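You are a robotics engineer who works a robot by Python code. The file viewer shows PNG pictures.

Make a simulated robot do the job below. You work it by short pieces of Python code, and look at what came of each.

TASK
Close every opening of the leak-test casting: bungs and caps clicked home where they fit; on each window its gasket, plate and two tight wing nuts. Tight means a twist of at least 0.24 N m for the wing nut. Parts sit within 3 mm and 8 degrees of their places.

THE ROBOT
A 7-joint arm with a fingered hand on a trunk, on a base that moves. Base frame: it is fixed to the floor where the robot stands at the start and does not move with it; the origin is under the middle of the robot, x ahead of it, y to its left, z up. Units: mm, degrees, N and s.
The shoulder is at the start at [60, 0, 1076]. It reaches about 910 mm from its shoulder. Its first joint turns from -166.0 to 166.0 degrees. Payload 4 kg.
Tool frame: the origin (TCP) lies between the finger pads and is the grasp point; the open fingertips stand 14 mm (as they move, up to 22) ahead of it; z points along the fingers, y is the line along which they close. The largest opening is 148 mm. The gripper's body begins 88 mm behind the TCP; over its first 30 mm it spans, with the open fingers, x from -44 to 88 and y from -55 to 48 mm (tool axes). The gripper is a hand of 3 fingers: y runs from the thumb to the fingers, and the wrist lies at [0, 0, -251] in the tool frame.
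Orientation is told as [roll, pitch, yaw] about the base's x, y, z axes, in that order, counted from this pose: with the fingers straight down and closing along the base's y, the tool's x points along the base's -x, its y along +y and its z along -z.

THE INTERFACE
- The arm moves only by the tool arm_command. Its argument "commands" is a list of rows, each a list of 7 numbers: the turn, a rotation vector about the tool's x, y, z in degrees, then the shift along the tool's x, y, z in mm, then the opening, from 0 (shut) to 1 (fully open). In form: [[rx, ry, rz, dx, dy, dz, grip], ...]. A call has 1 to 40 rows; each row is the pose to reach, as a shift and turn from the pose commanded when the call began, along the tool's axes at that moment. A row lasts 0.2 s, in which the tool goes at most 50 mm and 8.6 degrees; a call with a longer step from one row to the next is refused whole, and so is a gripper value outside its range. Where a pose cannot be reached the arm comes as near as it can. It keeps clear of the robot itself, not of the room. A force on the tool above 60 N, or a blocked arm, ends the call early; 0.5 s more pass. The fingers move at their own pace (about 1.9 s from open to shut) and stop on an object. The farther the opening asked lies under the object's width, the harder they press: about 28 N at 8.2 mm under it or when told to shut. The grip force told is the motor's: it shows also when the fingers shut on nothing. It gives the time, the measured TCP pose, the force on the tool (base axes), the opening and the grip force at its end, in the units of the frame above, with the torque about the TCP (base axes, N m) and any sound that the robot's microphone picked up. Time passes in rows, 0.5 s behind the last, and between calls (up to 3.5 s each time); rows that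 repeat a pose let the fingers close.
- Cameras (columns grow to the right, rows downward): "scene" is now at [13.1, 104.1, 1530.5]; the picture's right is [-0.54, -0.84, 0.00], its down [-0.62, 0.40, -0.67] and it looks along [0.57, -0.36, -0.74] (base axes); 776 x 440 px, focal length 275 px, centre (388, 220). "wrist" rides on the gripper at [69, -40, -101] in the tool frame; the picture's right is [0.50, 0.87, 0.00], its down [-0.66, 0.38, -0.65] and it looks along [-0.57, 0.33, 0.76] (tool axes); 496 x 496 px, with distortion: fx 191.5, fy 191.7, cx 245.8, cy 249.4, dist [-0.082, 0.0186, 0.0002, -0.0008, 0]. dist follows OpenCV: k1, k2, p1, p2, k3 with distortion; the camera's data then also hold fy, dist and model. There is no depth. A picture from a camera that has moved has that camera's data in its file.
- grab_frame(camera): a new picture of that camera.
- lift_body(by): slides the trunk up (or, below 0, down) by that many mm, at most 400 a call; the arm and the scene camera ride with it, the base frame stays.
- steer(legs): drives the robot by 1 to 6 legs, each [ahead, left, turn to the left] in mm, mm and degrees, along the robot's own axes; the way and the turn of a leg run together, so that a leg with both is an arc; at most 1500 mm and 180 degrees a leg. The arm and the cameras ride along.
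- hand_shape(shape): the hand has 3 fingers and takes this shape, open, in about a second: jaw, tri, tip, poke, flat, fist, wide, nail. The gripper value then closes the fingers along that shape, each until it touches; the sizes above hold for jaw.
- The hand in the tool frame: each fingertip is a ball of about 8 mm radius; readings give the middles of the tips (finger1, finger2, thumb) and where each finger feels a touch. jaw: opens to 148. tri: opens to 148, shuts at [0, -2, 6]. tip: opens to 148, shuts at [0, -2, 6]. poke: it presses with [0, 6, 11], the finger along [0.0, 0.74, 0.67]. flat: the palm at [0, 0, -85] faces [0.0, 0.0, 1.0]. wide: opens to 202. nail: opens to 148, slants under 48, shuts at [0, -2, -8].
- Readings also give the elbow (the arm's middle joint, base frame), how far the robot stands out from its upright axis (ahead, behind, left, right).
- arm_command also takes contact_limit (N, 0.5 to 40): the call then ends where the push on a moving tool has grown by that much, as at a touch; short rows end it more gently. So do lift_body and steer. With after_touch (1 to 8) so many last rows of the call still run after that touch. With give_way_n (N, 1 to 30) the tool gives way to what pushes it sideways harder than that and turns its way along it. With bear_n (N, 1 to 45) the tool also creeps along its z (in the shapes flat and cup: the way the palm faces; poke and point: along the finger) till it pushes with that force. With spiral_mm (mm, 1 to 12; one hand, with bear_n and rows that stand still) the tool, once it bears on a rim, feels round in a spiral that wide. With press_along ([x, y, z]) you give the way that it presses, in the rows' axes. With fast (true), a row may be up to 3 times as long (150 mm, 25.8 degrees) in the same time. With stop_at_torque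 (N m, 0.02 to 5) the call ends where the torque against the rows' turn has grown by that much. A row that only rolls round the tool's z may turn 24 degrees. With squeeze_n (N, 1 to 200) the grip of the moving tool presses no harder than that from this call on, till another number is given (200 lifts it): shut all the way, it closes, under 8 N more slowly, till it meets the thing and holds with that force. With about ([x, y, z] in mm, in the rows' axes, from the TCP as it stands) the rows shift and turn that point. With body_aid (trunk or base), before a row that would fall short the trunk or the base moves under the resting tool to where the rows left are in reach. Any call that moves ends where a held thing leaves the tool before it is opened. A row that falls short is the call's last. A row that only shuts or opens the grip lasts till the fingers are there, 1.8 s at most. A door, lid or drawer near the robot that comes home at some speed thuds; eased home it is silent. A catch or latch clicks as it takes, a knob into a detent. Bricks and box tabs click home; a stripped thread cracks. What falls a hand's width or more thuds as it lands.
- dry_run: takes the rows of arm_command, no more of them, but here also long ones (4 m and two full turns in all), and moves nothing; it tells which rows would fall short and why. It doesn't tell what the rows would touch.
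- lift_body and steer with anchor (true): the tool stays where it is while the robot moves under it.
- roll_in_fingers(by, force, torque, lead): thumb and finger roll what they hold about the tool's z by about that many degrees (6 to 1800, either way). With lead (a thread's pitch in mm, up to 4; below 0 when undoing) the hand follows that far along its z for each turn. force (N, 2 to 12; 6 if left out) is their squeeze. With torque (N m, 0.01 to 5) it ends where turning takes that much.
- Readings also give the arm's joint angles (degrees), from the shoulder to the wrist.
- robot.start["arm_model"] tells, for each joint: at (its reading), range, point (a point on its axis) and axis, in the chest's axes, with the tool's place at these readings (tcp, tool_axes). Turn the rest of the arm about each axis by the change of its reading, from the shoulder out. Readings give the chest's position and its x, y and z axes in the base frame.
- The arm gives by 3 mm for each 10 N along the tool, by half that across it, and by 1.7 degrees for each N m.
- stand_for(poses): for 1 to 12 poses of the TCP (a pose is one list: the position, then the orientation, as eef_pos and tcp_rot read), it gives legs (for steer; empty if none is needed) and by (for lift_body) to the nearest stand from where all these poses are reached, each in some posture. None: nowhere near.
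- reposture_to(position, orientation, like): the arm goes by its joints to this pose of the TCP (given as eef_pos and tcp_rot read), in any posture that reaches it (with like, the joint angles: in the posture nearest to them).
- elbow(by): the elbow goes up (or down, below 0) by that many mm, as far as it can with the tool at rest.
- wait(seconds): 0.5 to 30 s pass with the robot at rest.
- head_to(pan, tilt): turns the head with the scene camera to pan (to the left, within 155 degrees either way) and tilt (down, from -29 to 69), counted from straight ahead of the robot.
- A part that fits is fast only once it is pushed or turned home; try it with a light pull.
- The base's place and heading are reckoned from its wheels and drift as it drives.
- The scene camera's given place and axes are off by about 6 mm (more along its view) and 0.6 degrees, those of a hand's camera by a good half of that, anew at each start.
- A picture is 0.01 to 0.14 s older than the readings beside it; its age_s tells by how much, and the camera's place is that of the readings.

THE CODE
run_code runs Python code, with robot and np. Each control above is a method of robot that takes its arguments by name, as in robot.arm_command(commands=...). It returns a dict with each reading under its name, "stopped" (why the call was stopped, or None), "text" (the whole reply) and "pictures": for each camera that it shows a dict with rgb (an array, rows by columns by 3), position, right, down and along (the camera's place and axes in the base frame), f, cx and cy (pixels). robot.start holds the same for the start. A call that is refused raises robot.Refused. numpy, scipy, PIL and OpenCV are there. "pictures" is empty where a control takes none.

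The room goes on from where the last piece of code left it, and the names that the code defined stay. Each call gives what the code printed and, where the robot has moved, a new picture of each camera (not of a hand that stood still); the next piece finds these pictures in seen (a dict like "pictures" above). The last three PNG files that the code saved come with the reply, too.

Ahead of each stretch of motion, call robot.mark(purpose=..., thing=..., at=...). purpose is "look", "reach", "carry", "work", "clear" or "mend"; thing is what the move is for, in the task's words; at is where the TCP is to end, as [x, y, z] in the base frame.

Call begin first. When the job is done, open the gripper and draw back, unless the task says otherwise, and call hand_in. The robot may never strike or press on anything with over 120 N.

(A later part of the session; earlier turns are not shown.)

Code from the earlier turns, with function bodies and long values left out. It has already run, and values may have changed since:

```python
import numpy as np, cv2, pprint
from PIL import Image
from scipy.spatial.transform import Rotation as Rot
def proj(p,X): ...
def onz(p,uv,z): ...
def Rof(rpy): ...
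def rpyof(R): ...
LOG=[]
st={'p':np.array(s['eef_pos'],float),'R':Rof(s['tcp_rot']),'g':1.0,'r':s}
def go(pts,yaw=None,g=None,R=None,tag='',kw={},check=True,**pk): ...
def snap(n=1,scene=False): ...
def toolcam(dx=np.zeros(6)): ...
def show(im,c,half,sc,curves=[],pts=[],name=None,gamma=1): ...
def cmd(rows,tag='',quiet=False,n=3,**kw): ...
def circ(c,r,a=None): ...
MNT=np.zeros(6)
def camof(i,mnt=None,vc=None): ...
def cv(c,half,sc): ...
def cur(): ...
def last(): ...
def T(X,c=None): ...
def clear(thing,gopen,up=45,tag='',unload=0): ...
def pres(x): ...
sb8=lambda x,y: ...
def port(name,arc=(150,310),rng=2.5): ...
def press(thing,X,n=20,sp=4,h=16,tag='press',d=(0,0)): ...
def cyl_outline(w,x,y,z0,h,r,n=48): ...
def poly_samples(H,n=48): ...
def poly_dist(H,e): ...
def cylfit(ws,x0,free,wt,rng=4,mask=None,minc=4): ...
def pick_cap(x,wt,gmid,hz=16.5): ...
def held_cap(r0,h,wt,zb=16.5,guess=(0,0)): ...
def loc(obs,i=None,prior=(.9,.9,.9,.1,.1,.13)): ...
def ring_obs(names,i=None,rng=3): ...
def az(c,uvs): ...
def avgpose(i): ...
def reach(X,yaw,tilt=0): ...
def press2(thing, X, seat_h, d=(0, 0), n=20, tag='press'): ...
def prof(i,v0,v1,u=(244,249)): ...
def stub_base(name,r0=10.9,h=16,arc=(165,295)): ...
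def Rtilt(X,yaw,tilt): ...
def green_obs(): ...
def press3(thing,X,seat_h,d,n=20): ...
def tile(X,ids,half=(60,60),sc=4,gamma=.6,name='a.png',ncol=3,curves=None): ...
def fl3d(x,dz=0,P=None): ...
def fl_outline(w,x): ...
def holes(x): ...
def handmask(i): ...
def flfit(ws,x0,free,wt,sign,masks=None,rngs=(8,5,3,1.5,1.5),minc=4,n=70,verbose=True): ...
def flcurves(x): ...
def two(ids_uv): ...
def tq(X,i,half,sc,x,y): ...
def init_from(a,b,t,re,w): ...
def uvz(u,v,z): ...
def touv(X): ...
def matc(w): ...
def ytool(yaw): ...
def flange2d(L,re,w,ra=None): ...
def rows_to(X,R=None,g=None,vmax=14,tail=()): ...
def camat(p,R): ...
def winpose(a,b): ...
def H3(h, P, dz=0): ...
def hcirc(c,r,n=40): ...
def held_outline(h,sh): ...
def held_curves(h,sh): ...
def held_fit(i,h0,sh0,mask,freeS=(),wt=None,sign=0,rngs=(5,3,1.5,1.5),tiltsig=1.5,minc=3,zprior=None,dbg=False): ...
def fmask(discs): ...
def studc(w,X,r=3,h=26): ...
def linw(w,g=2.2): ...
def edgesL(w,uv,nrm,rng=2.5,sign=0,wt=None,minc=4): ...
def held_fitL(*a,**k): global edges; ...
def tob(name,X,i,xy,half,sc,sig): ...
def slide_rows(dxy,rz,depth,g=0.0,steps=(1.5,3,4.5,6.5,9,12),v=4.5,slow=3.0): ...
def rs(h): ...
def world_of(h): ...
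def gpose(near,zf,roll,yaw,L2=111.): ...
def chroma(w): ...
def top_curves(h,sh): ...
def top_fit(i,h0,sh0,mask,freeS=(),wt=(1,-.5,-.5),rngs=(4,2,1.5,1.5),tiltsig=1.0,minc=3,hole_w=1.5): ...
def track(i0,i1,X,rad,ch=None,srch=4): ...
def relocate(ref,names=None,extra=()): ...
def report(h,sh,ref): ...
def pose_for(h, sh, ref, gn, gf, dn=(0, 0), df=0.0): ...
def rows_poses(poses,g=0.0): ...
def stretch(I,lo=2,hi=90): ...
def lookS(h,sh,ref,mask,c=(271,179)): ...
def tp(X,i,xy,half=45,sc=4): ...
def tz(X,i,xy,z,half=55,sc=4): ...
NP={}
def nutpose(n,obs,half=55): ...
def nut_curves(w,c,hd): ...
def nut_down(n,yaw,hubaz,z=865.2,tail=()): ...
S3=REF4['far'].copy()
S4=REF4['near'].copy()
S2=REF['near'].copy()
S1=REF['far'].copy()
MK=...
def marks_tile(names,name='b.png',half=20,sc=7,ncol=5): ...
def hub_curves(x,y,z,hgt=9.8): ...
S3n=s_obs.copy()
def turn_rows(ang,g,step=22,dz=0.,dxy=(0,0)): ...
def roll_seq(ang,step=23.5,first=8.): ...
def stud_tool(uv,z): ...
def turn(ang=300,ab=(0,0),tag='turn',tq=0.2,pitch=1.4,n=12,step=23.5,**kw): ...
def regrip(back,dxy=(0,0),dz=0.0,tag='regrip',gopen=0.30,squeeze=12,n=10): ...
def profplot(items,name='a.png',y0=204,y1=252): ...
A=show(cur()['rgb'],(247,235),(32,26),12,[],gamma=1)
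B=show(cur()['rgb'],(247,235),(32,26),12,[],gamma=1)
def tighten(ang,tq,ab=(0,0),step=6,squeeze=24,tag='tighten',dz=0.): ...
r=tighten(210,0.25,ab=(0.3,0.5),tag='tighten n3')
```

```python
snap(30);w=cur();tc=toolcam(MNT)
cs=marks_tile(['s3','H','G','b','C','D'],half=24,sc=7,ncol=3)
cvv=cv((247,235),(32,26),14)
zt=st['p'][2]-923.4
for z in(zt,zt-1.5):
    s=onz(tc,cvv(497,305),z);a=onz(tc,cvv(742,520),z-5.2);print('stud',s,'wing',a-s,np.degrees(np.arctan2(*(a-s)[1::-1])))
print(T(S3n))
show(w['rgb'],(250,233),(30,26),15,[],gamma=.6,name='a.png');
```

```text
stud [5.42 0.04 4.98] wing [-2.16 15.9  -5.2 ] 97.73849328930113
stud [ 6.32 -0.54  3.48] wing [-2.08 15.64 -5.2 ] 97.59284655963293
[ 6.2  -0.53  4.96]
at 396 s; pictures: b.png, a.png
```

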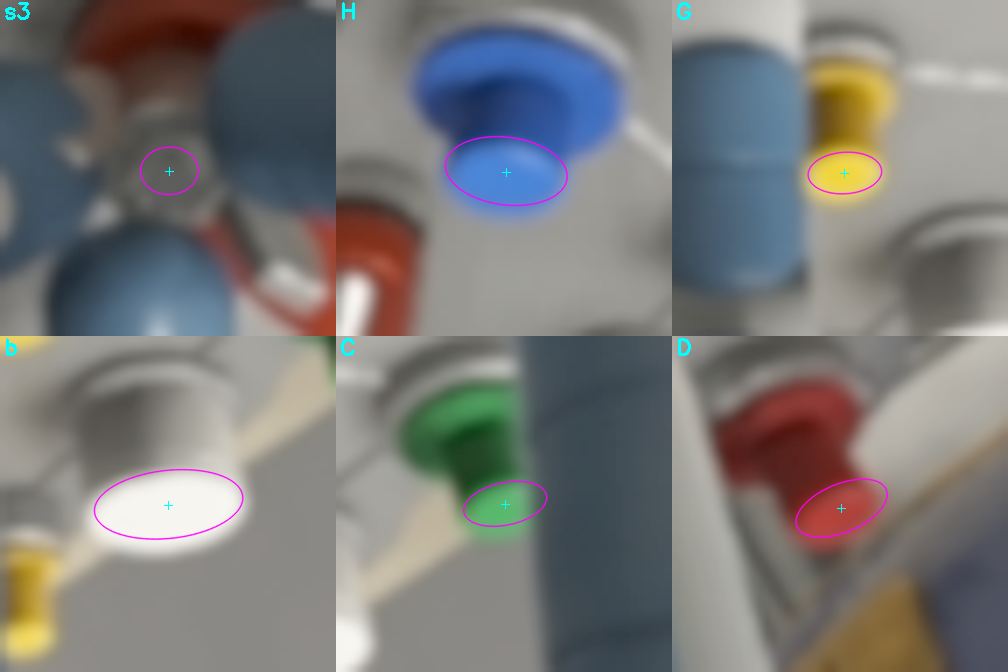

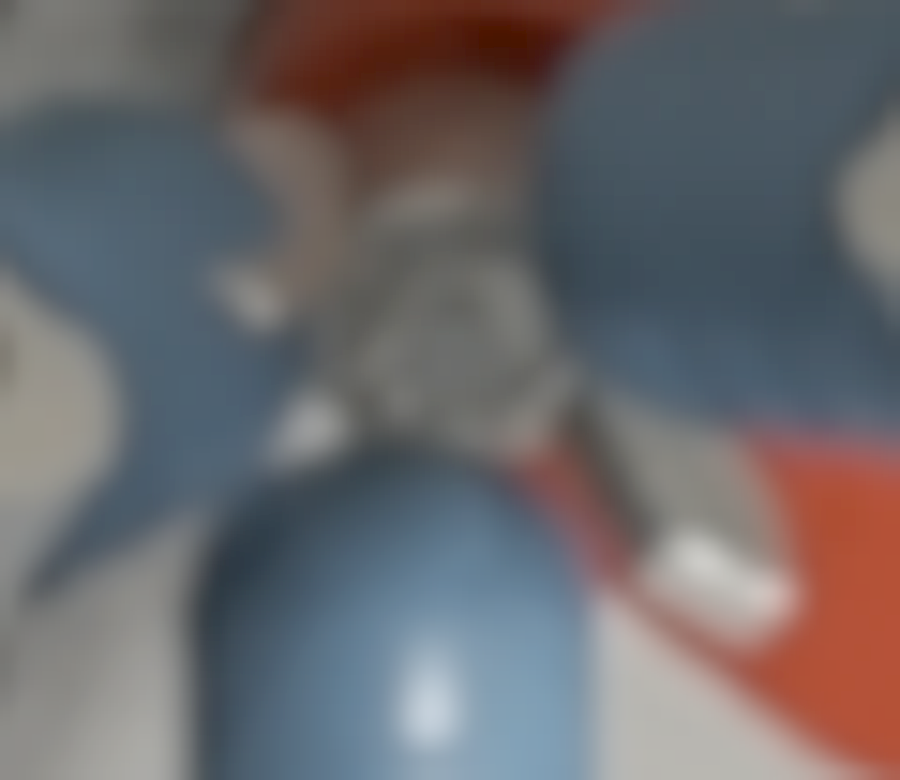

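```python
GC2=0.143;M2=np.array([8.4,-4.9,0.])
r=cmd([[0,0,-2,-0.8,0.5,0,GC2],[0,0,-6,-2.7,4.6,0,GC2],[0,0,-6,-2.7,4.6,0,GC2]],'couple n3',n=20,about=[float(x) for x in M2],squeeze_n=200)
w=cur();print(T(S3n))
def nut_tool_curves(s,az,top=5.2):
    tc=toolcam(MNT);a=np.radians(az);e=np.array([np.cos(a),np.sin(a),0]);n=np.array([-e[1],e[0],0]);out=[proj(tc,circ(s,2.9))]
    for k in(1,-1): out.append(proj(tc,np.array([s+k*e*r+n*t-[0,0,top] for r,t in[(11.2,1.9),(17.8,1.9),(17.8,-1.9),(11.2,-1.9),(11.2,1.9)]])))
    return out
show(w['rgb'],(248,230),(36,32),12,nut_tool_curves(np.r_[M2[:2],4.3],103.7),gamma=.6,name='a.png');
```

```text
#166 t=397.6 eef_pos=[503.6, -195.7, 928.7] tcp_rot=[0.2, -0.1, 72.4] wrist_force=[-0.6, 0.3, -0.9] torque=[-0.01, -0.01, -0.01] opening=22.2 gripper_force=0.0 | stopped: None
    fingertips: [[15.8, 9.6, 6.0], [-16.5, 9.9, 5.8], [-0.3, -18.7, 6.5]]
    joint angles: [-108.8, -61.7, -99.5, 131.0, -72.9, 65.1, -108.9]
    joints allow a turn about the tool's z of: [320.0, -60.0]
    cam-tcp [ 502.16 -195.16  928.29] [ 0.27 -0.08 72.45]
[ 7.43 -5.    5.06]
at 398 s; pictures: scene, wrist, a.png
```

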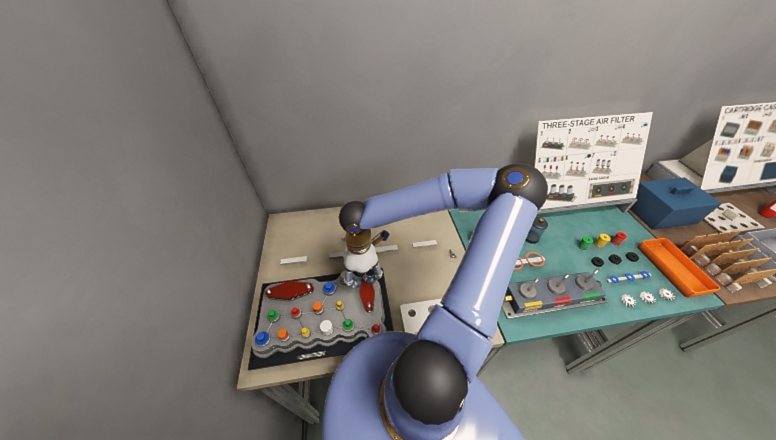

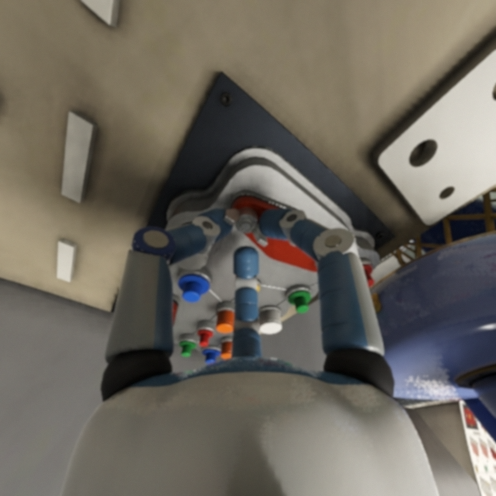

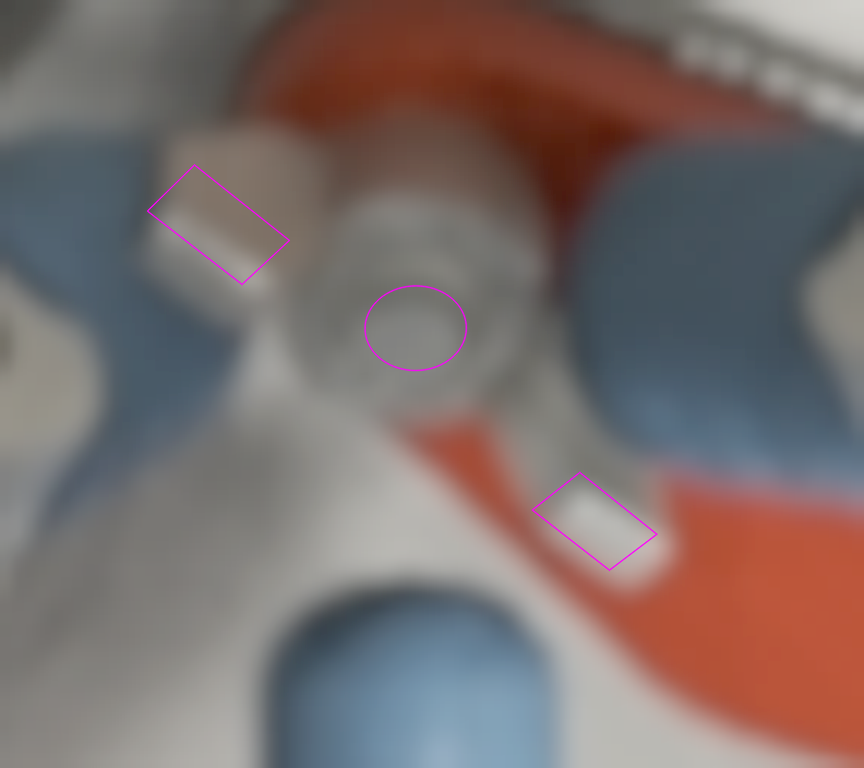

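```python
def couple_turn(ang,tq,ab,step=3.,tag='couple turn',g=GC2):
    n=int(round(ang/step));rows=[[0,0,float(step*k),0,0,0,g] for k in range(1,n+1)]+[[0,0,float(step*n),0,0,0,g]]*2
    R0=st['R'].copy()
    r=cmd(rows,tag,n=16,about=[float(ab[0]),float(ab[1]),0.],stop_at_torque=tq)
    print([l for l in r['text'].split('\n') if l.split(':')[0] not in LOG[106]['r'] or l.startswith('stopped')])
    w=cur();print('turned',Rot.from_matrix(R0.T@st['R']).as_rotvec(degrees=True))
    F=st['R'].T@np.array(r['wrist_force']);tz_=(st['R'].T@np.array(r['torque']))[2]-(ab[0]*F[1]-ab[1]*F[0])/1000;print('twist on the nut',round(-tz_,3),'F tool',F)
    show(w['rgb'],(248,230),(36,32),12,[],gamma=.6,name='a.png');return r
cur()
r=couple_turn(75,0.32,(7.7,-4.6),tag='couple turn n3')
```

```text
#167 t=400.0 eef_pos=[507.2, -193.4, 928.6] tcp_rot=[0.2, -0.1, 50.0] wrist_force=[1.4, 2.4, 1.1] torque=[-0.05, 0.03, 0.29] opening=22.8 gripper_force=0.1 | stopped: stopped in row 9: the torque grew by the amount asked; the commanded pose is now the measured one
    fingertips: [[19.6, 9.4, 7.3], [-16.5, 9.9, 5.8], [0.5, -18.4, 6.2]]
    touch: [[15.3, 9.8, 6.7], -, [4.2, -22.3, -1.3]]
    joint angles: [-110.1, -58.7, -101.5, 130.2, -70.9, 62.1, -87.7]
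    joints allow a turn about the tool's z of: [290.0, -90.0]
    stopped in row 9: the torque grew by the amount asked; the commanded pose is now the measured one
    cam-tcp [ 506.63 -193.28  928.9 ] [ 0.22  0.04 49.81]
['touch: [[15.3, 9.8, 6.7], -, [4.2, -22.3, -1.3]]', 'stopped in row 9: the torque grew by the amount asked; the commanded pose is now the measured one']
turned [ 0.05 -0.03 22.52]
twist on the nut 0.281 F tool [-2.74  0.49 -1.1 ]
at 400 s; pictures: scene, wrist, a.png
```

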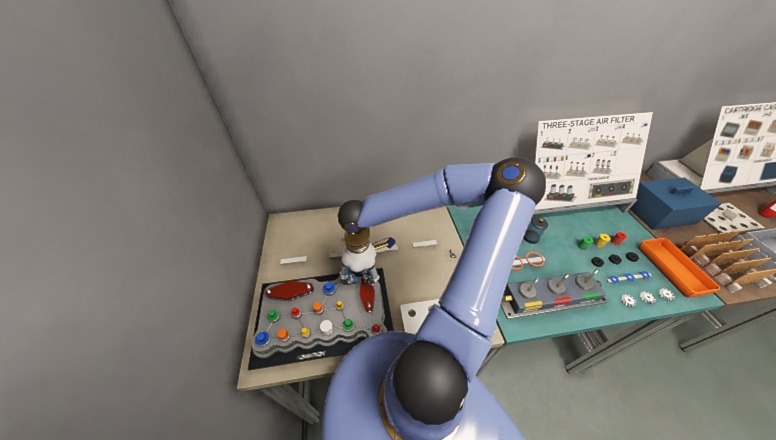

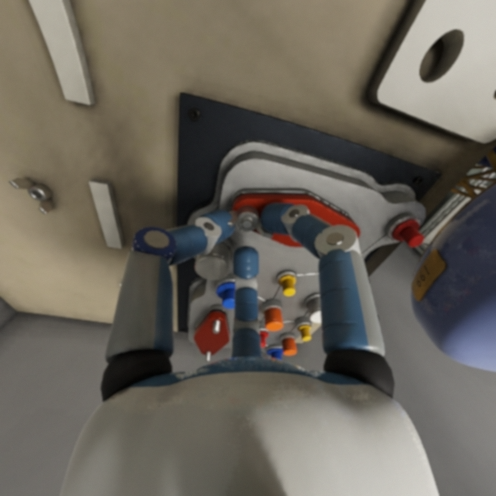

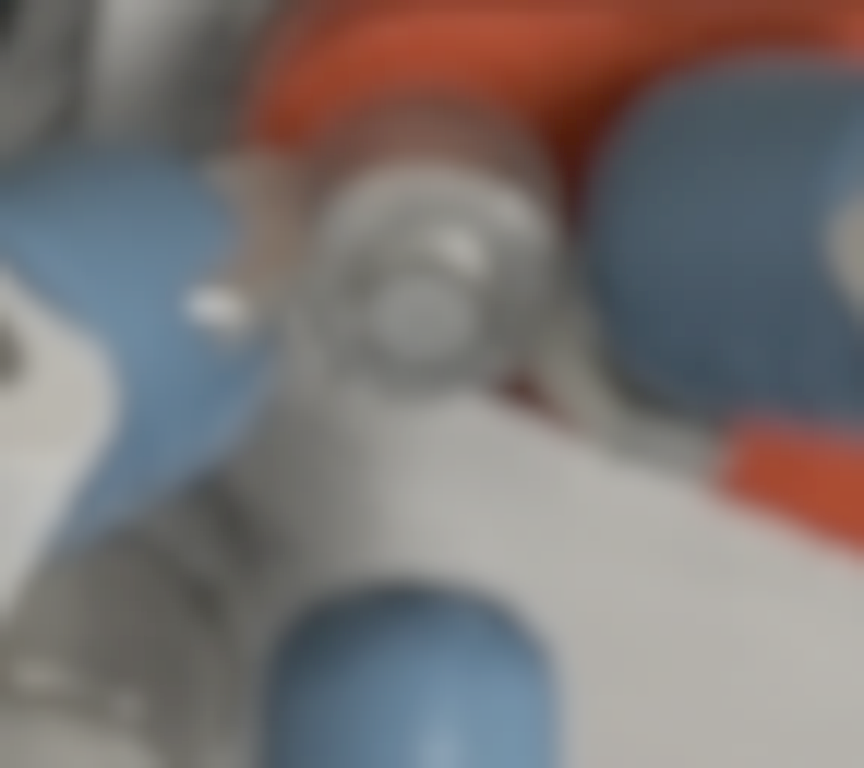

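```python
cur();cvv=cv((248,230),(36,32),12)
s=onz(tc,cvv(425,316),4.5);a=onz(tc,cvv(672,455),4.5-5.2);print(s,np.degrees(np.arctan2(*(a-s)[1::-1])))
yaw_now=rpyof(st['R'])[2]
def sweep(X,y0,y1,z=926):
    rows=[[0,0,0,0,0,-40,.3]];d=st['R'].T@(np.r_[X[:2],z+40]-st['p']);rows.append([0,0,float(yaw_now-y0)]+[float(x) for x in d]+[.3]);d=st['R'].T@(np.r_[X[:2],z]-st['p'])
    for y in np.arange(y0,y1-1,-20): rows.append([0,0,float(yaw_now-y)]+[float(x) for x in d]+[.3])
    t=robot.dry_run(commands=rows)['text'];return t[:420]
print('s4',sweep(S4,120,-180));print('s2',sweep(S2,140,-160));print('s1',sweep(S1,150,-90))
```

```text
[ 9.29 -4.77  4.5 ] 83.02343937962097
s4 every row is in reach
fingertips at the last pose, as now bent (base frame): [[448.0, -179.0, 919.0], [412.0, -180.0, 920.0], [428.0, -152.0, 921.0]]
s2 every row is in reach
fingertips at the last pose, as now bent (base frame): [[594.0, -56.0, 920.0], [560.0, -69.0, 921.0], [566.0, -37.0, 922.0]]
s1 every row is in reach
fingertips at the last pose, as now bent (base frame): [[627.0, 68.0, 920.0], [628.0, 32.0, 921.0], [600.0, 48.0, 922.0]]
at 400 s; pictures: scene, wrist
```

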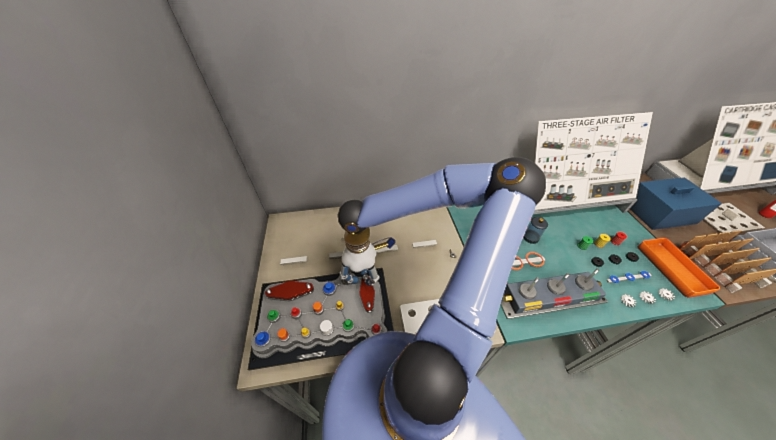

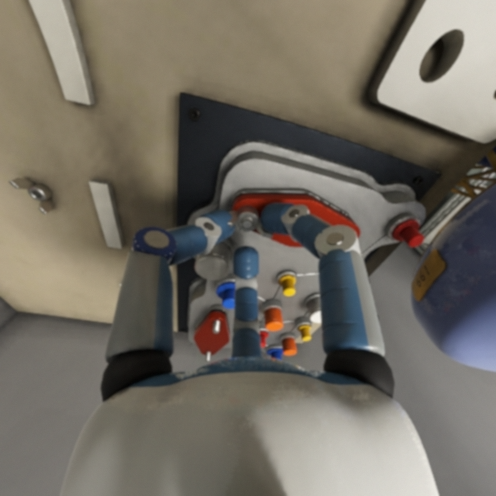

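```python
def release_couple(ab,up=40,tag=''):
    cur();robot.mark(purpose='clear',thing='wing nut',at=[float(x) for x in st['p']+[0,0,up]])
    rows=[[0,0,-7,0,0,0,GC2],[0,0,-15,0,0,0,GC2],[0,0,-22,0,0,-2,GC2+.01],[0,0,-25,0,0,-9,GC2+.03],[0,0,-26,0,0,-20,.22],[0,0,-26,0,0,-up+8,.27],[0,0,-26,0,0,-up,.27]]
    return cmd(rows,'clear nut '+tag,n=16,about=[float(ab[0]),float(ab[1]),0.])
r=release_couple((8,-4.6),tag='n3');i3=last()
A=show(cur()['rgb'],(250,205),(60,55),7,[],gamma=.6)
c,hd=NP['n4'];tg=np.r_[c[:2],866.];yaw=hd-180
robot.mark(purpose='reach',thing='wing nut',at=[float(x) for x in tg])
r=go([tg+[4,35,95],tg+[0,0,28]],yaw=yaw,g=0.27,tag='hover nut n4',kw=dict(n=12),blend=55,rot_span=(0,.9))
w=cur()
B=show(w['rgb'],(246,205),(60,55),7,nut_curves(w,c,hd),gamma=.7);Image.fromarray(np.hstack([A,B])).save('a.png')
```

```text
#168 t=401.8 eef_pos=[503.5, -194.8, 970.3] tcp_rot=[0.2, -0.3, 74.9] wrist_force=[0.3, 1.0, -0.2] torque=[0.02, -0.02, 0.02] opening=38.7 gripper_force=0.0 | stopped: None
    fingertips: [[24.1, 12.9, 5.8], [-24.8, 14.4, 5.7], [0.0, -27.6, 5.6]]
    joint angles: [-106.0, -58.5, -92.6, 129.9, -66.0, 68.4, -114.7]
    joints allow a turn about the tool's z of: [330.0, -60.0]
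    cam-tcp [ 501.59 -193.96  968.78] [ 0.13 -0.07 75.11]
#169 t=405.0 eef_pos=[457.7, -510.8, 890.8] tcp_rot=[0.2, -0.3, -2.8] wrist_force=[-1.5, 0.7, 0.1] torque=[0.01, 0.0, 0.02] opening=38.7 gripper_force=0.0 | stopped: None
    fingertips: [[24.1, 12.9, 5.8], [-24.8, 14.4, 5.7], [0.0, -27.6, 5.6]]
    joint angles: [-83.4, -66.1, -113.5, 102.9, -69.2, 63.2, -91.2]
    joints allow a turn about the tool's z of: [280.0, -80.0]
    cam-tcp [ 457.93 -511.5   890.88] [ 0.2  -0.28 -2.74]
at 405 s; pictures: scene, wrist, a.png
```

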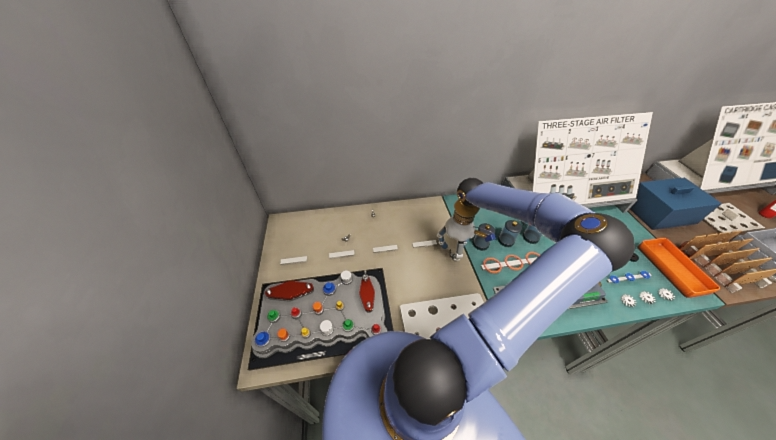

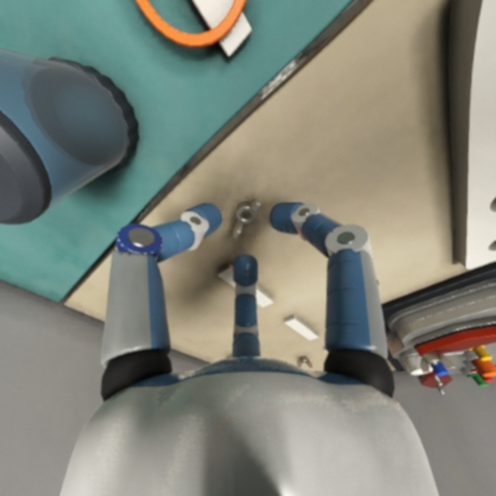

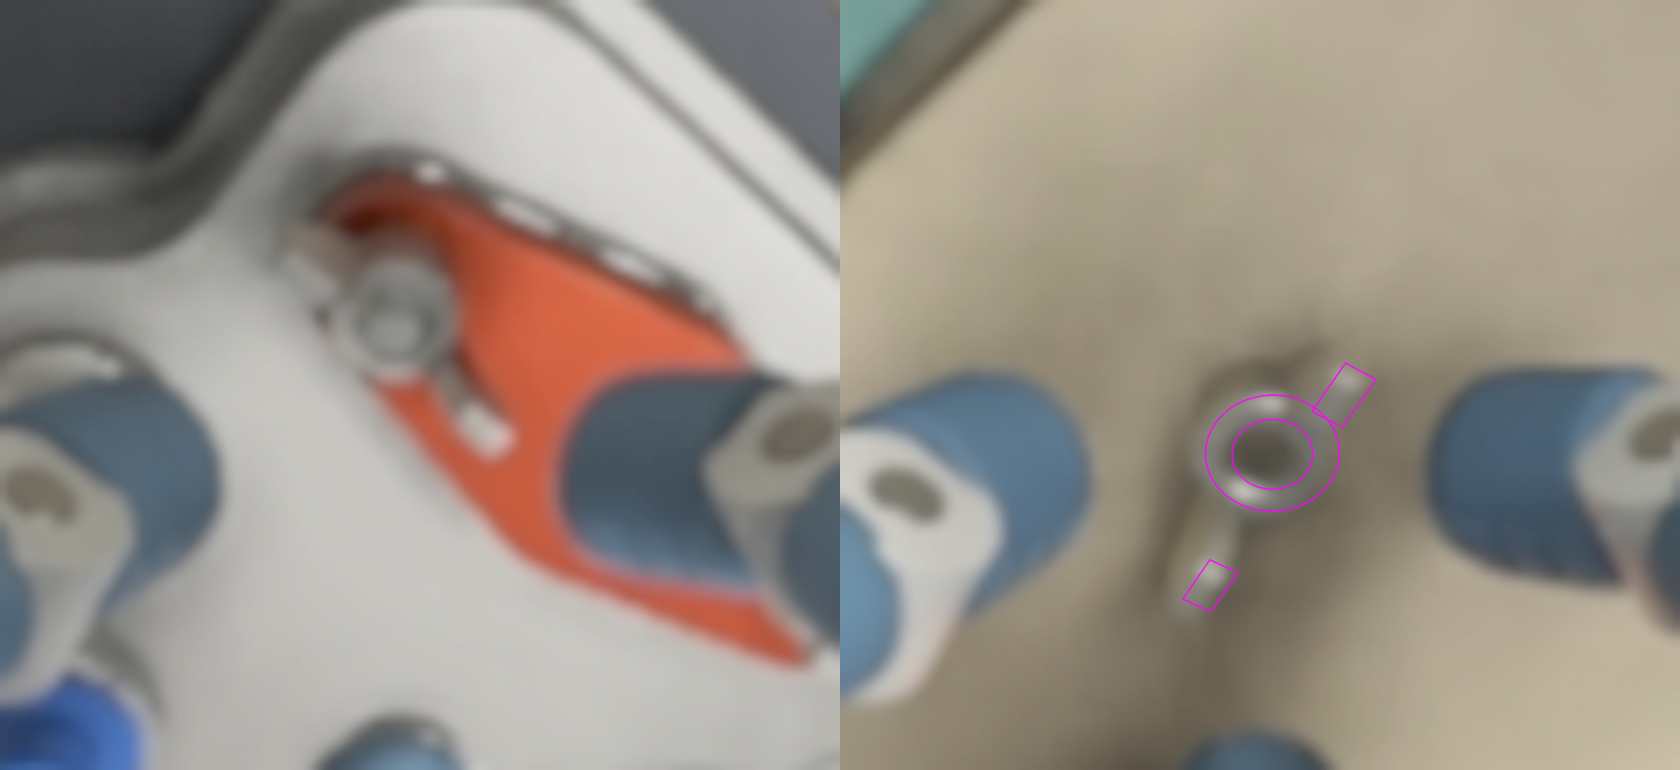

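```python
w=cur()
jar=onz(w,np.array([88.,112.]),853);print('jar',jar,'to camera',np.linalg.norm((jar-w['position'])[:2]),'to nut',np.linalg.norm((jar-NP['n4'][0])[:2]))
cN=onz(w,cv((246,205),(60,55),7)(1264-840,455),860.6);print(cN-NP['n4'][0]);NP['n4']=(cN,NP['n4'][1])
def head_from(w,uva,uvb,z): 
    d=onz(w,uva,z)-onz(w,uvb,z);return np.degrees(np.arctan2(d[1],d[0]))%180
c_=cv((250,205),(60,55),7);print('nut on s3 heading',head_from(camof(i3),c_(310,280),c_(487,432),928.5))
assert np.linalg.norm((jar-w['position'])[:2])>70
r=nut_down('n4',NP['n4'][1]-180,-90)
```

```text
jar [ 436.31 -636.95  853.  ] to camera 99.66343220165567 to nut 124.88384254387745
[ 0.49 -0.79  0.  ]
nut on s3 heading 151.583461102848
[ 0.2   0.29  0.25  2.14  0.32 25.63  0.27]
#170 t=406.6 eef_pos=[455.5, -510.4, 867.6] tcp_rot=[-0.1, 0.1, -3.1] wrist_force=[0.2, -0.2, 0.2] torque=[-0.01, -0.01, 0.0] opening=38.7 gripper_force=0.0 | stopped: None
    fingertips: [[24.1, 12.9, 5.8], [-24.8, 14.4, 5.7], [0.0, -27.6, 5.6]]
    joint angles: [-84.2, -67.7, -115.9, 103.3, -71.8, 61.2, -89.5]
    joints allow a turn about the tool's z of: [280.0, -80.0]
    cam-tcp [ 455.24 -509.97  867.12] [-0.17 -0.03 -3.16]
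nut in tool [-0.49 -1.72  6.76]
at 407 s; pictures: scene, wrist, a.png
```

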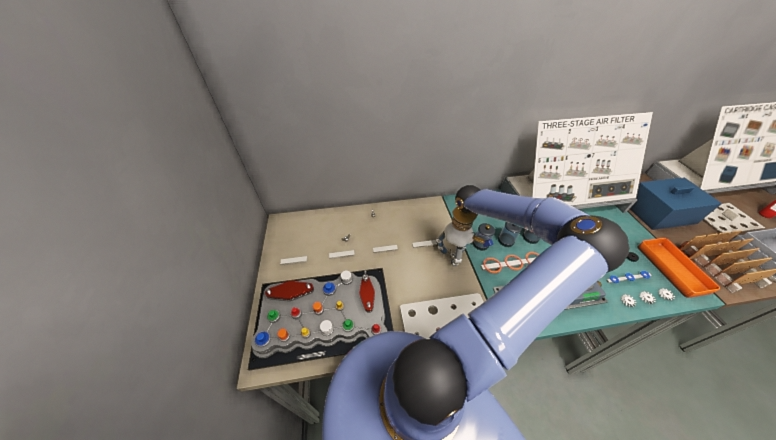

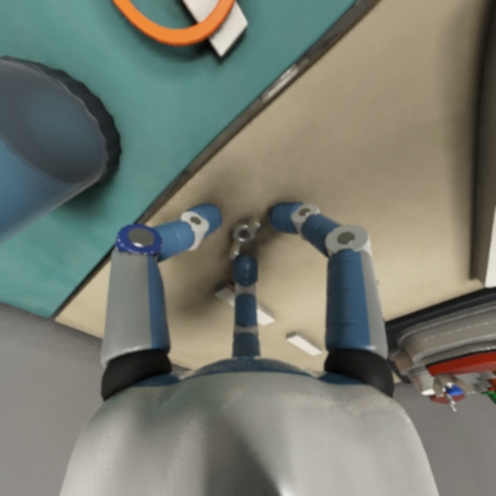

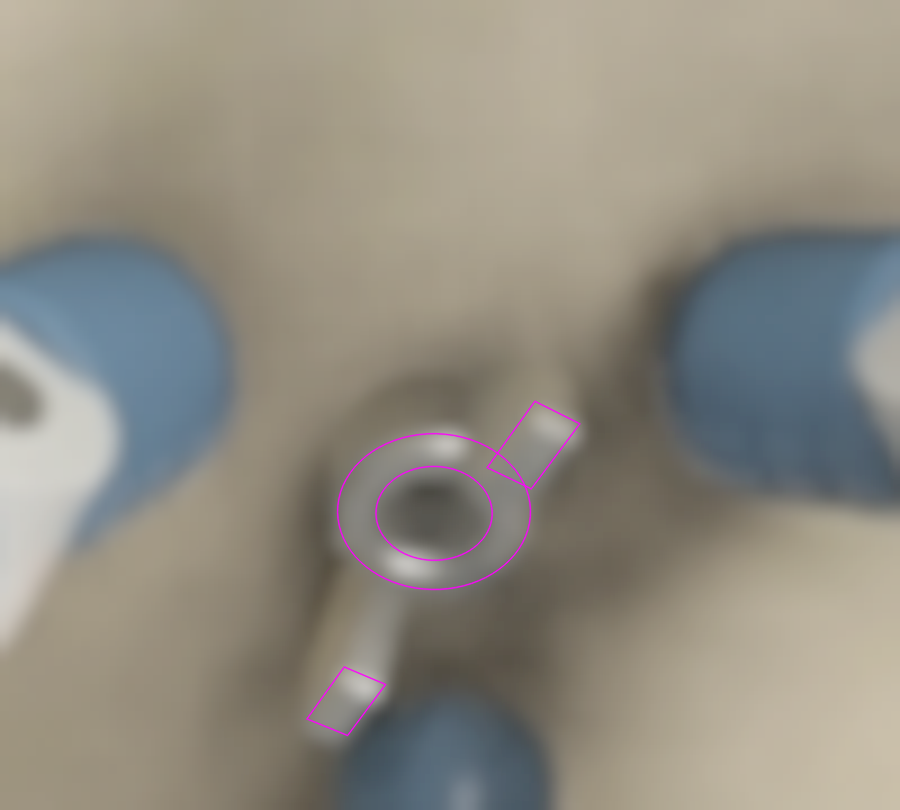

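```python
r=cmd([[0,0,0,-0.3,-0.4,1.8,0.22],[0,0,0,-0.3,-0.4,1.8,0.13],[0,0,0,-0.3,-0.4,1.8,0.0]],'grip nut n4',n=16,squeeze_n=10)
w=cur();print(st['p'])
show(w['rgb'],(246,232),(36,32),12,[],gamma=.6,name='a.png');
```

```text
#171 t=408.6 eef_pos=[455.3, -510.4, 865.1] tcp_rot=[-0.1, 0.1, -3.1] wrist_force=[0.5, 0.2, 0.2] torque=[0.03, -0.05, -0.01] opening=16.3 gripper_force=6.8 | stopped: None
    mean force: [-0.03, -0.18, 0.09]
    fingertips: [[10.6, 5.8, 4.9], [-12.9, 7.6, 4.7], [-0.8, -15.3, 5.2]]
    touch: [[4.5, 2.5, 5.8], [-7.5, 3.5, 4.9], [-2.0, -10.4, 5.2]]
    joint angles: [-84.2, -67.9, -116.1, 103.4, -72.1, 61.0, -89.3]
    joints allow a turn about the tool's z of: [280.0, -80.0]
    cam-tcp [ 455.76 -509.06  865.04] [-0.17  0.04 -3.08]
[ 454.97 -512.    865.07]
at 409 s; pictures: scene, wrist, a.png
```

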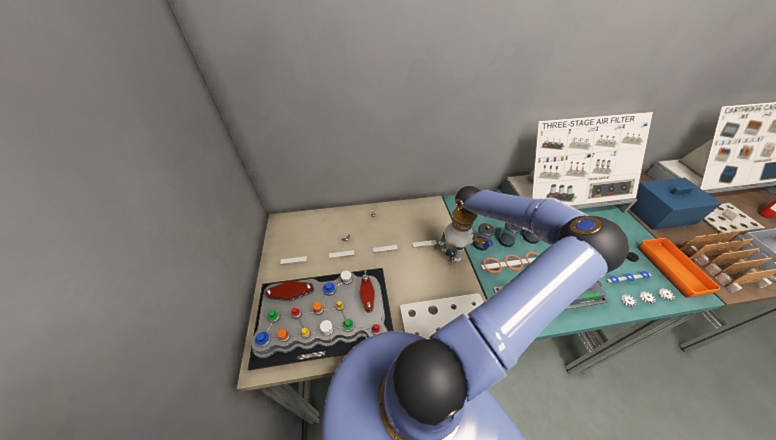

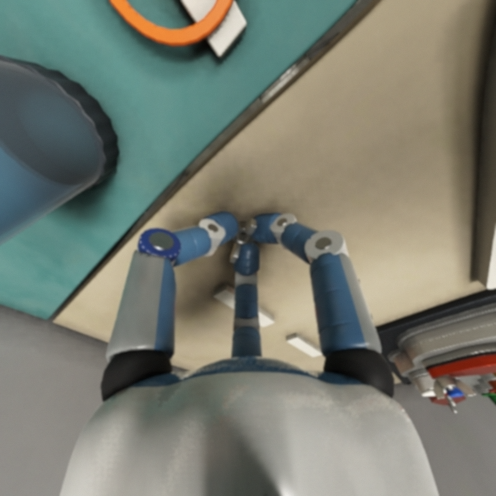

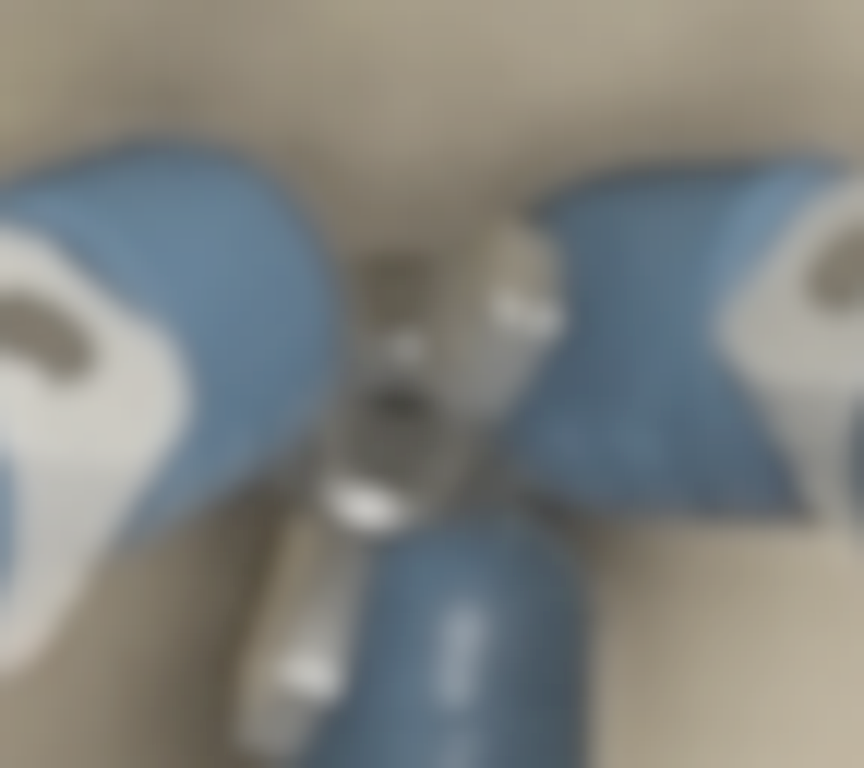

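```python
def carry_nut(S,yaw,nb,tag,rot_span=(.25,.97),lift=(0,4,95),via=(2,-16,8)):
    cur();Rt=Rof([0,0,yaw]);p=np.r_[S[:2],961.]-Rt@np.r_[nb[:2],0]
    robot.mark(purpose='carry',thing='wing nut',at=[float(p[0]),float(p[1]),930.])
    r=go([st['p']+np.array(lift,float),p+np.array(via,float),p],R=Rt,tag=tag,kw=dict(n=30),vmax=32,wmax=8.4,blend=55,rot_span=rot_span)
    w=cur()
    show(w['rgb'],(246,222),(36,40),11,studc(w,S,2.9,13.5),gamma=.6,name='a.png');return r
r=carry_nut(S4,112,(-1.5,-1.3),'carry nut n4')
cs=marks_tile(['s4','D','C','b','G','B','c','a','H','d'])
```

```text
#172 t=413.4 eef_pos=[426.6, -173.0, 961.2] tcp_rot=[0.2, 0.1, 112.4] wrist_force=[-0.4, 0.7, 0.1] torque=[-0.01, -0.02, 0.0] opening=16.2 gripper_force=10.1 | stopped: None
    fingertips: [[8.9, 6.0, 4.0], [-12.9, 7.6, 4.7], [0.3, -13.2, 3.8]]
    touch: [[4.3, 4.6, 4.6], [-8.3, 4.0, 5.1], [-2.2, -8.6, 5.0]]
    joint angles: [-99.3, -60.7, -85.4, 145.3, -68.9, 69.0, -140.7]
    joints allow a turn about the tool's z of: [360.0, -30.0]
    cam-tcp [ 426.35 -172.73  960.75] [  0.04   0.23 112.47]
at 413 s; pictures: scene, wrist, a.png, b.png
```

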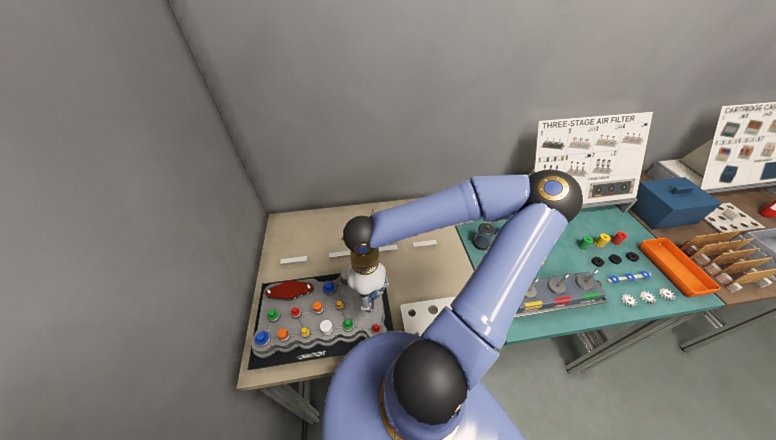

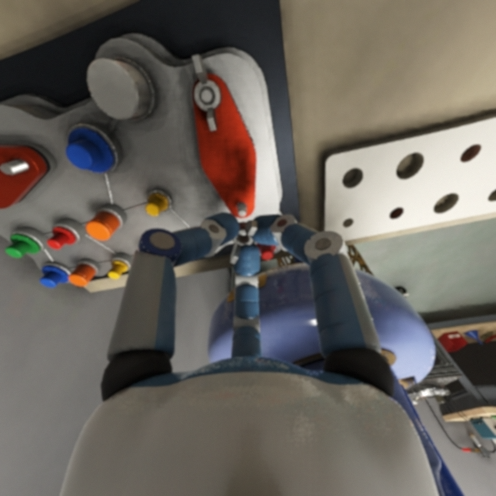

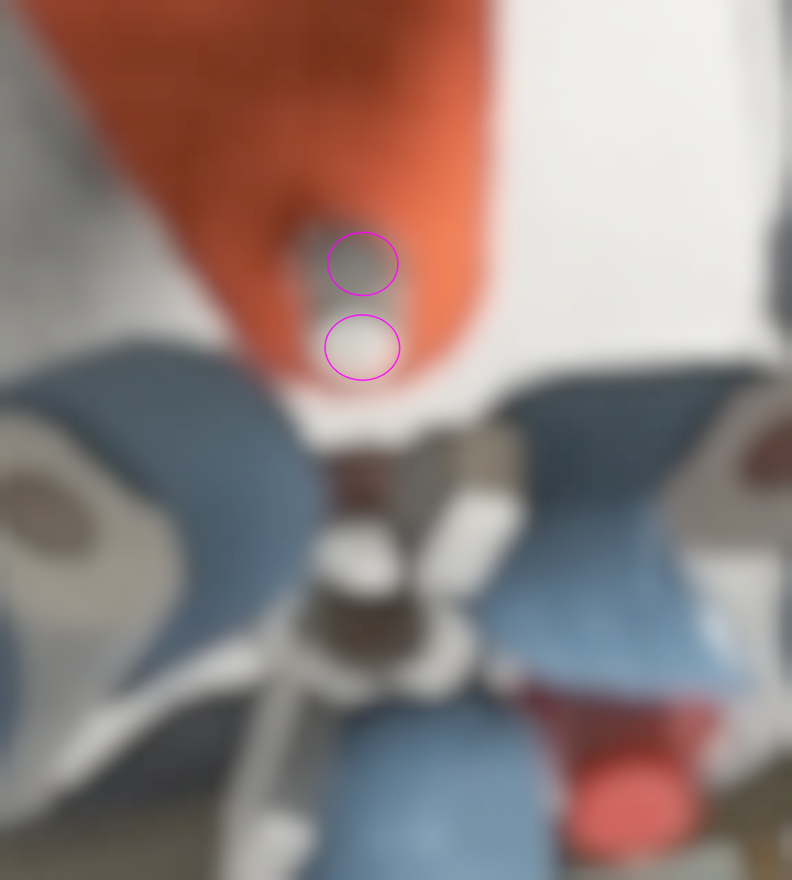

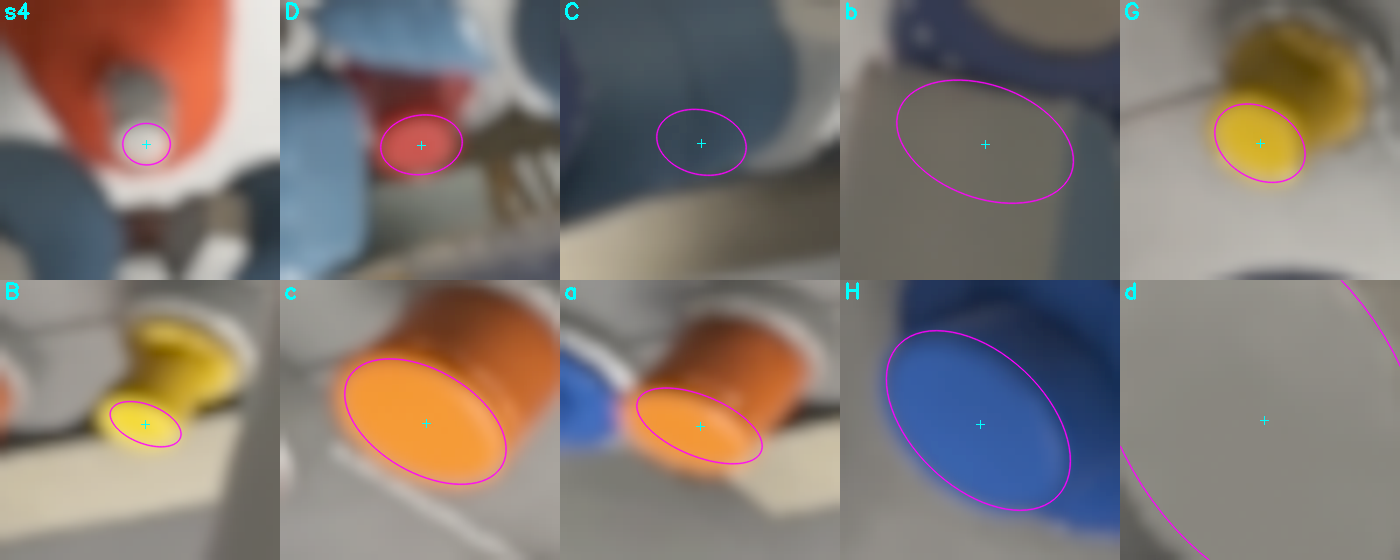

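```python
import inspect
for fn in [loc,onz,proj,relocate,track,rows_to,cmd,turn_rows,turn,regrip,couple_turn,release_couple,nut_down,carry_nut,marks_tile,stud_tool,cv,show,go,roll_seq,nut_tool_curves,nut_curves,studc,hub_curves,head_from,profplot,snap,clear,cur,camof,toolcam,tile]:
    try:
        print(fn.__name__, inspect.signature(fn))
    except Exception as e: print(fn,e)
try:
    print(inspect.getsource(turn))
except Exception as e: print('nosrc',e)
print(last(), cur())
print(MK)
print(S1,S2,S3,S4)
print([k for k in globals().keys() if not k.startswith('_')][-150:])
```

```text
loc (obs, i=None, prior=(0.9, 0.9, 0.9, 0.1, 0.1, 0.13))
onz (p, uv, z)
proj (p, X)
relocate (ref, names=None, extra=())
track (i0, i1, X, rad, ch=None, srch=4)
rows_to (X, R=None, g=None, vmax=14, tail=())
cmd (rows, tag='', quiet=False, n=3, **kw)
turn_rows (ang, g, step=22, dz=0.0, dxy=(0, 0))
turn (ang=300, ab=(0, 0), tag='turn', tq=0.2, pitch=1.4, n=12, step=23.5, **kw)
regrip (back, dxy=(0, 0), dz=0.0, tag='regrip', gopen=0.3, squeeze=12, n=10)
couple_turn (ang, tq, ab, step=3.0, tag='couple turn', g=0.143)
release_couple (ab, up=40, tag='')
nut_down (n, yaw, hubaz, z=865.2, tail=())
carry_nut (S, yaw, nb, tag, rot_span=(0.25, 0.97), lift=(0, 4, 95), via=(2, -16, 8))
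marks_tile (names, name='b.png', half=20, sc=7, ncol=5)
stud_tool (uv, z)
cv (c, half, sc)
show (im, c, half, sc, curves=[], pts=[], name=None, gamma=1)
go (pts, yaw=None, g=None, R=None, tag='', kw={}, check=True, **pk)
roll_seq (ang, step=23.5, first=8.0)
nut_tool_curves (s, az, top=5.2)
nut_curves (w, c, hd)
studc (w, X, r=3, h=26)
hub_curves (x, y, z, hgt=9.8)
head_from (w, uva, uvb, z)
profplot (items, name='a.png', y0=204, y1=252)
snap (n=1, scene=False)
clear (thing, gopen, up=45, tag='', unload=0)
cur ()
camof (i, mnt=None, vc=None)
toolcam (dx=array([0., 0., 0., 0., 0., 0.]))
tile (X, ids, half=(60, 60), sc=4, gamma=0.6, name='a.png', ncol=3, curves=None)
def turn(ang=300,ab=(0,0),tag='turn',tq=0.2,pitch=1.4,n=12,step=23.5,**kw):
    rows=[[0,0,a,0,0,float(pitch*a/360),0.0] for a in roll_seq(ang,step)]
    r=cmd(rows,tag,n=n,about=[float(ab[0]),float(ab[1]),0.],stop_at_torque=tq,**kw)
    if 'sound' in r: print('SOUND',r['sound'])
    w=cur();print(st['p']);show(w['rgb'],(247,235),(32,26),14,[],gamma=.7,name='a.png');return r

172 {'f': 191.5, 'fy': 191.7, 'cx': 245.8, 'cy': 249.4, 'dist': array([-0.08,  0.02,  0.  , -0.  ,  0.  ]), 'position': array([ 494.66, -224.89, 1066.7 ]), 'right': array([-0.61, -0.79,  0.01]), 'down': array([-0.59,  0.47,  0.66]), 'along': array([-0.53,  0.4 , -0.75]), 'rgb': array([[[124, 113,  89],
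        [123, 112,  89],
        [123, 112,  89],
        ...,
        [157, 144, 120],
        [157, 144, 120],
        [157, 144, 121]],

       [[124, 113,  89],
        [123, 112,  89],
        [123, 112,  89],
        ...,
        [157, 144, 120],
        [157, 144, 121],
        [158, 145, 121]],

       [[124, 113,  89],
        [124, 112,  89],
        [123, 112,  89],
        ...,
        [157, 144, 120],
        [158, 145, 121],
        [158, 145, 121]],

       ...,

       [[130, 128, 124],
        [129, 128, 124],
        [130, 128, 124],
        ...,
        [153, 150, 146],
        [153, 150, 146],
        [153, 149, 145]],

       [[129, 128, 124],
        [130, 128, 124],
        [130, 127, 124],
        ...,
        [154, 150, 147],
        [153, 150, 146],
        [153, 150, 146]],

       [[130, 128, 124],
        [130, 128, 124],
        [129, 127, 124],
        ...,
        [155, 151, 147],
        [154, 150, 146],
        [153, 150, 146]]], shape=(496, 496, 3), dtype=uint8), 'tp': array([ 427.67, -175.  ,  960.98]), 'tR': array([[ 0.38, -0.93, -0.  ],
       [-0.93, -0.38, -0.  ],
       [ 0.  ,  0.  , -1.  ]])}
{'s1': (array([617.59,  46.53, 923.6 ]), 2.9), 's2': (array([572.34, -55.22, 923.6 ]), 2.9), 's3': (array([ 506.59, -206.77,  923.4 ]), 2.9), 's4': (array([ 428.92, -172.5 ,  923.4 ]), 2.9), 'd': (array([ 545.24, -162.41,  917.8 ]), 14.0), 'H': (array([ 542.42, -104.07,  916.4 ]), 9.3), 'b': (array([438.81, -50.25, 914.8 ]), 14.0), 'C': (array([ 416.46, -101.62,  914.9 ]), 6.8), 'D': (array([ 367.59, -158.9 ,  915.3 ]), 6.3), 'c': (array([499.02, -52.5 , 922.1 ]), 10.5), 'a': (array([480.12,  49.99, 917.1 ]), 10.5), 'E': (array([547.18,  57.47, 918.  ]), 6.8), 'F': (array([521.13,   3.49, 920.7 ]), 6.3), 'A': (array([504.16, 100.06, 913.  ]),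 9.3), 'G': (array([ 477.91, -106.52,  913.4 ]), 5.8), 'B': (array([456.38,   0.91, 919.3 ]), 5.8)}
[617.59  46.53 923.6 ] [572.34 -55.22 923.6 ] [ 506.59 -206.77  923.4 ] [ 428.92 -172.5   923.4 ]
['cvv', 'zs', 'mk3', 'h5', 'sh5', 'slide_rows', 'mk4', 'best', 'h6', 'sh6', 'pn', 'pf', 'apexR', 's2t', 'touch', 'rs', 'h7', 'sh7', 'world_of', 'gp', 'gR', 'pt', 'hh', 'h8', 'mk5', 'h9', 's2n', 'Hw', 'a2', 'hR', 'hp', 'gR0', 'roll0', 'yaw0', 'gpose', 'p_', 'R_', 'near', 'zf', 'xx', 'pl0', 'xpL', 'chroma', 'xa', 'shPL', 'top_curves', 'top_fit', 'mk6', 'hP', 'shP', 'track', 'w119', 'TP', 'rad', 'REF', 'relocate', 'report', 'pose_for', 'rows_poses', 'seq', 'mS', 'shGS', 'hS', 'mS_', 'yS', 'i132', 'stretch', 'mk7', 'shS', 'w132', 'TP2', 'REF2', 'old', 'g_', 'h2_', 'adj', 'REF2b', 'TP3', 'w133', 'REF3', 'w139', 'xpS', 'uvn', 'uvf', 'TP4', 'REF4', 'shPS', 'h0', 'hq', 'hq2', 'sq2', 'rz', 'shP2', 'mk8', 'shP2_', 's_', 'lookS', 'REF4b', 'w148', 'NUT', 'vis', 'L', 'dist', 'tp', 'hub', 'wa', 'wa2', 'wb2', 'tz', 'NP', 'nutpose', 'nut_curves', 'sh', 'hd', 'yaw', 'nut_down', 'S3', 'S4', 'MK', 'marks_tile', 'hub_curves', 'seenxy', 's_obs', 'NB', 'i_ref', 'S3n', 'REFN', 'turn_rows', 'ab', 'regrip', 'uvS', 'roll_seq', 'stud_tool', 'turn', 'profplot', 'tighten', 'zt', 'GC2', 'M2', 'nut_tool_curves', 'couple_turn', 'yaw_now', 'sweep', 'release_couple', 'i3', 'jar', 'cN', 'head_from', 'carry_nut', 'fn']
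at 413 s; pictures: none, as the robot has not moved
```

```python
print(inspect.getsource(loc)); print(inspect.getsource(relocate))
seen4={'s4':(144,145),'D':(138,146),'G':(135,145),'B':(139,147),'c':(142,143),'a':(133,151),'H':(133,146)}
obs=[(MK[n][0],cs[n](*xy),0.5 if n!='s4' else 0.3) for n,xy in seen4.items()]
loc(obs,prior=(1.2,1.2,1.2,.15,.15,.15))
w=cur();print(st['p'],rpyof(st['R']))
c_=cv((246,222),(36,40),11)
print('stud',onz(w,c_(361,350),923.4),'bore px',c_(367,622))
for z in (3,3.5,4,4.5,5): print(z,stud_tool(c_(367,622),z))
show(w['rgb'],(246,228),(36,34),12,studc(w,S4,2.9,13.5)+hub_curves(-2.3,-0.7,3.9),gamma=.6,name='a.png')
cs=marks_tile(['s4','D','G','B','c','a','H','d','s2','F'])
```

```text
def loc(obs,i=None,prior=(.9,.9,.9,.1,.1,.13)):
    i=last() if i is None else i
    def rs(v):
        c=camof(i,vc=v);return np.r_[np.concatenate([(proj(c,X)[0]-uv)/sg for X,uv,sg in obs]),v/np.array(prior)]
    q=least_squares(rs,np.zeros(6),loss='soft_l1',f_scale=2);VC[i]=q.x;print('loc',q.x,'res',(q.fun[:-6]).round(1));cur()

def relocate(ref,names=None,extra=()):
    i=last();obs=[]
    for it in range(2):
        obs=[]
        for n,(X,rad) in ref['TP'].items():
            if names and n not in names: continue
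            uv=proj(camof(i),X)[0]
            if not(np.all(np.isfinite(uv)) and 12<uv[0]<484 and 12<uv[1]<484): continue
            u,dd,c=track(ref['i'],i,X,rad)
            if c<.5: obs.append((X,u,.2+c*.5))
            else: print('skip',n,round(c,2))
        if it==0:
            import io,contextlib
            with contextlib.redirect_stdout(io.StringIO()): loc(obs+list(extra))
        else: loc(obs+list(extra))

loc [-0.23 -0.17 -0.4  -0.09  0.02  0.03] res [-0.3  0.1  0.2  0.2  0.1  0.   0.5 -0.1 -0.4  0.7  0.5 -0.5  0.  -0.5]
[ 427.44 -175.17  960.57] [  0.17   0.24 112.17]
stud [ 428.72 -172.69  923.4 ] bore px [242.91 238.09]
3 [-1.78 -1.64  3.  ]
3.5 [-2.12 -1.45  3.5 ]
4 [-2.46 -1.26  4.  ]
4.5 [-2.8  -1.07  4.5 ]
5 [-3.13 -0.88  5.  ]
at 413 s; pictures: a.png, b.png
```

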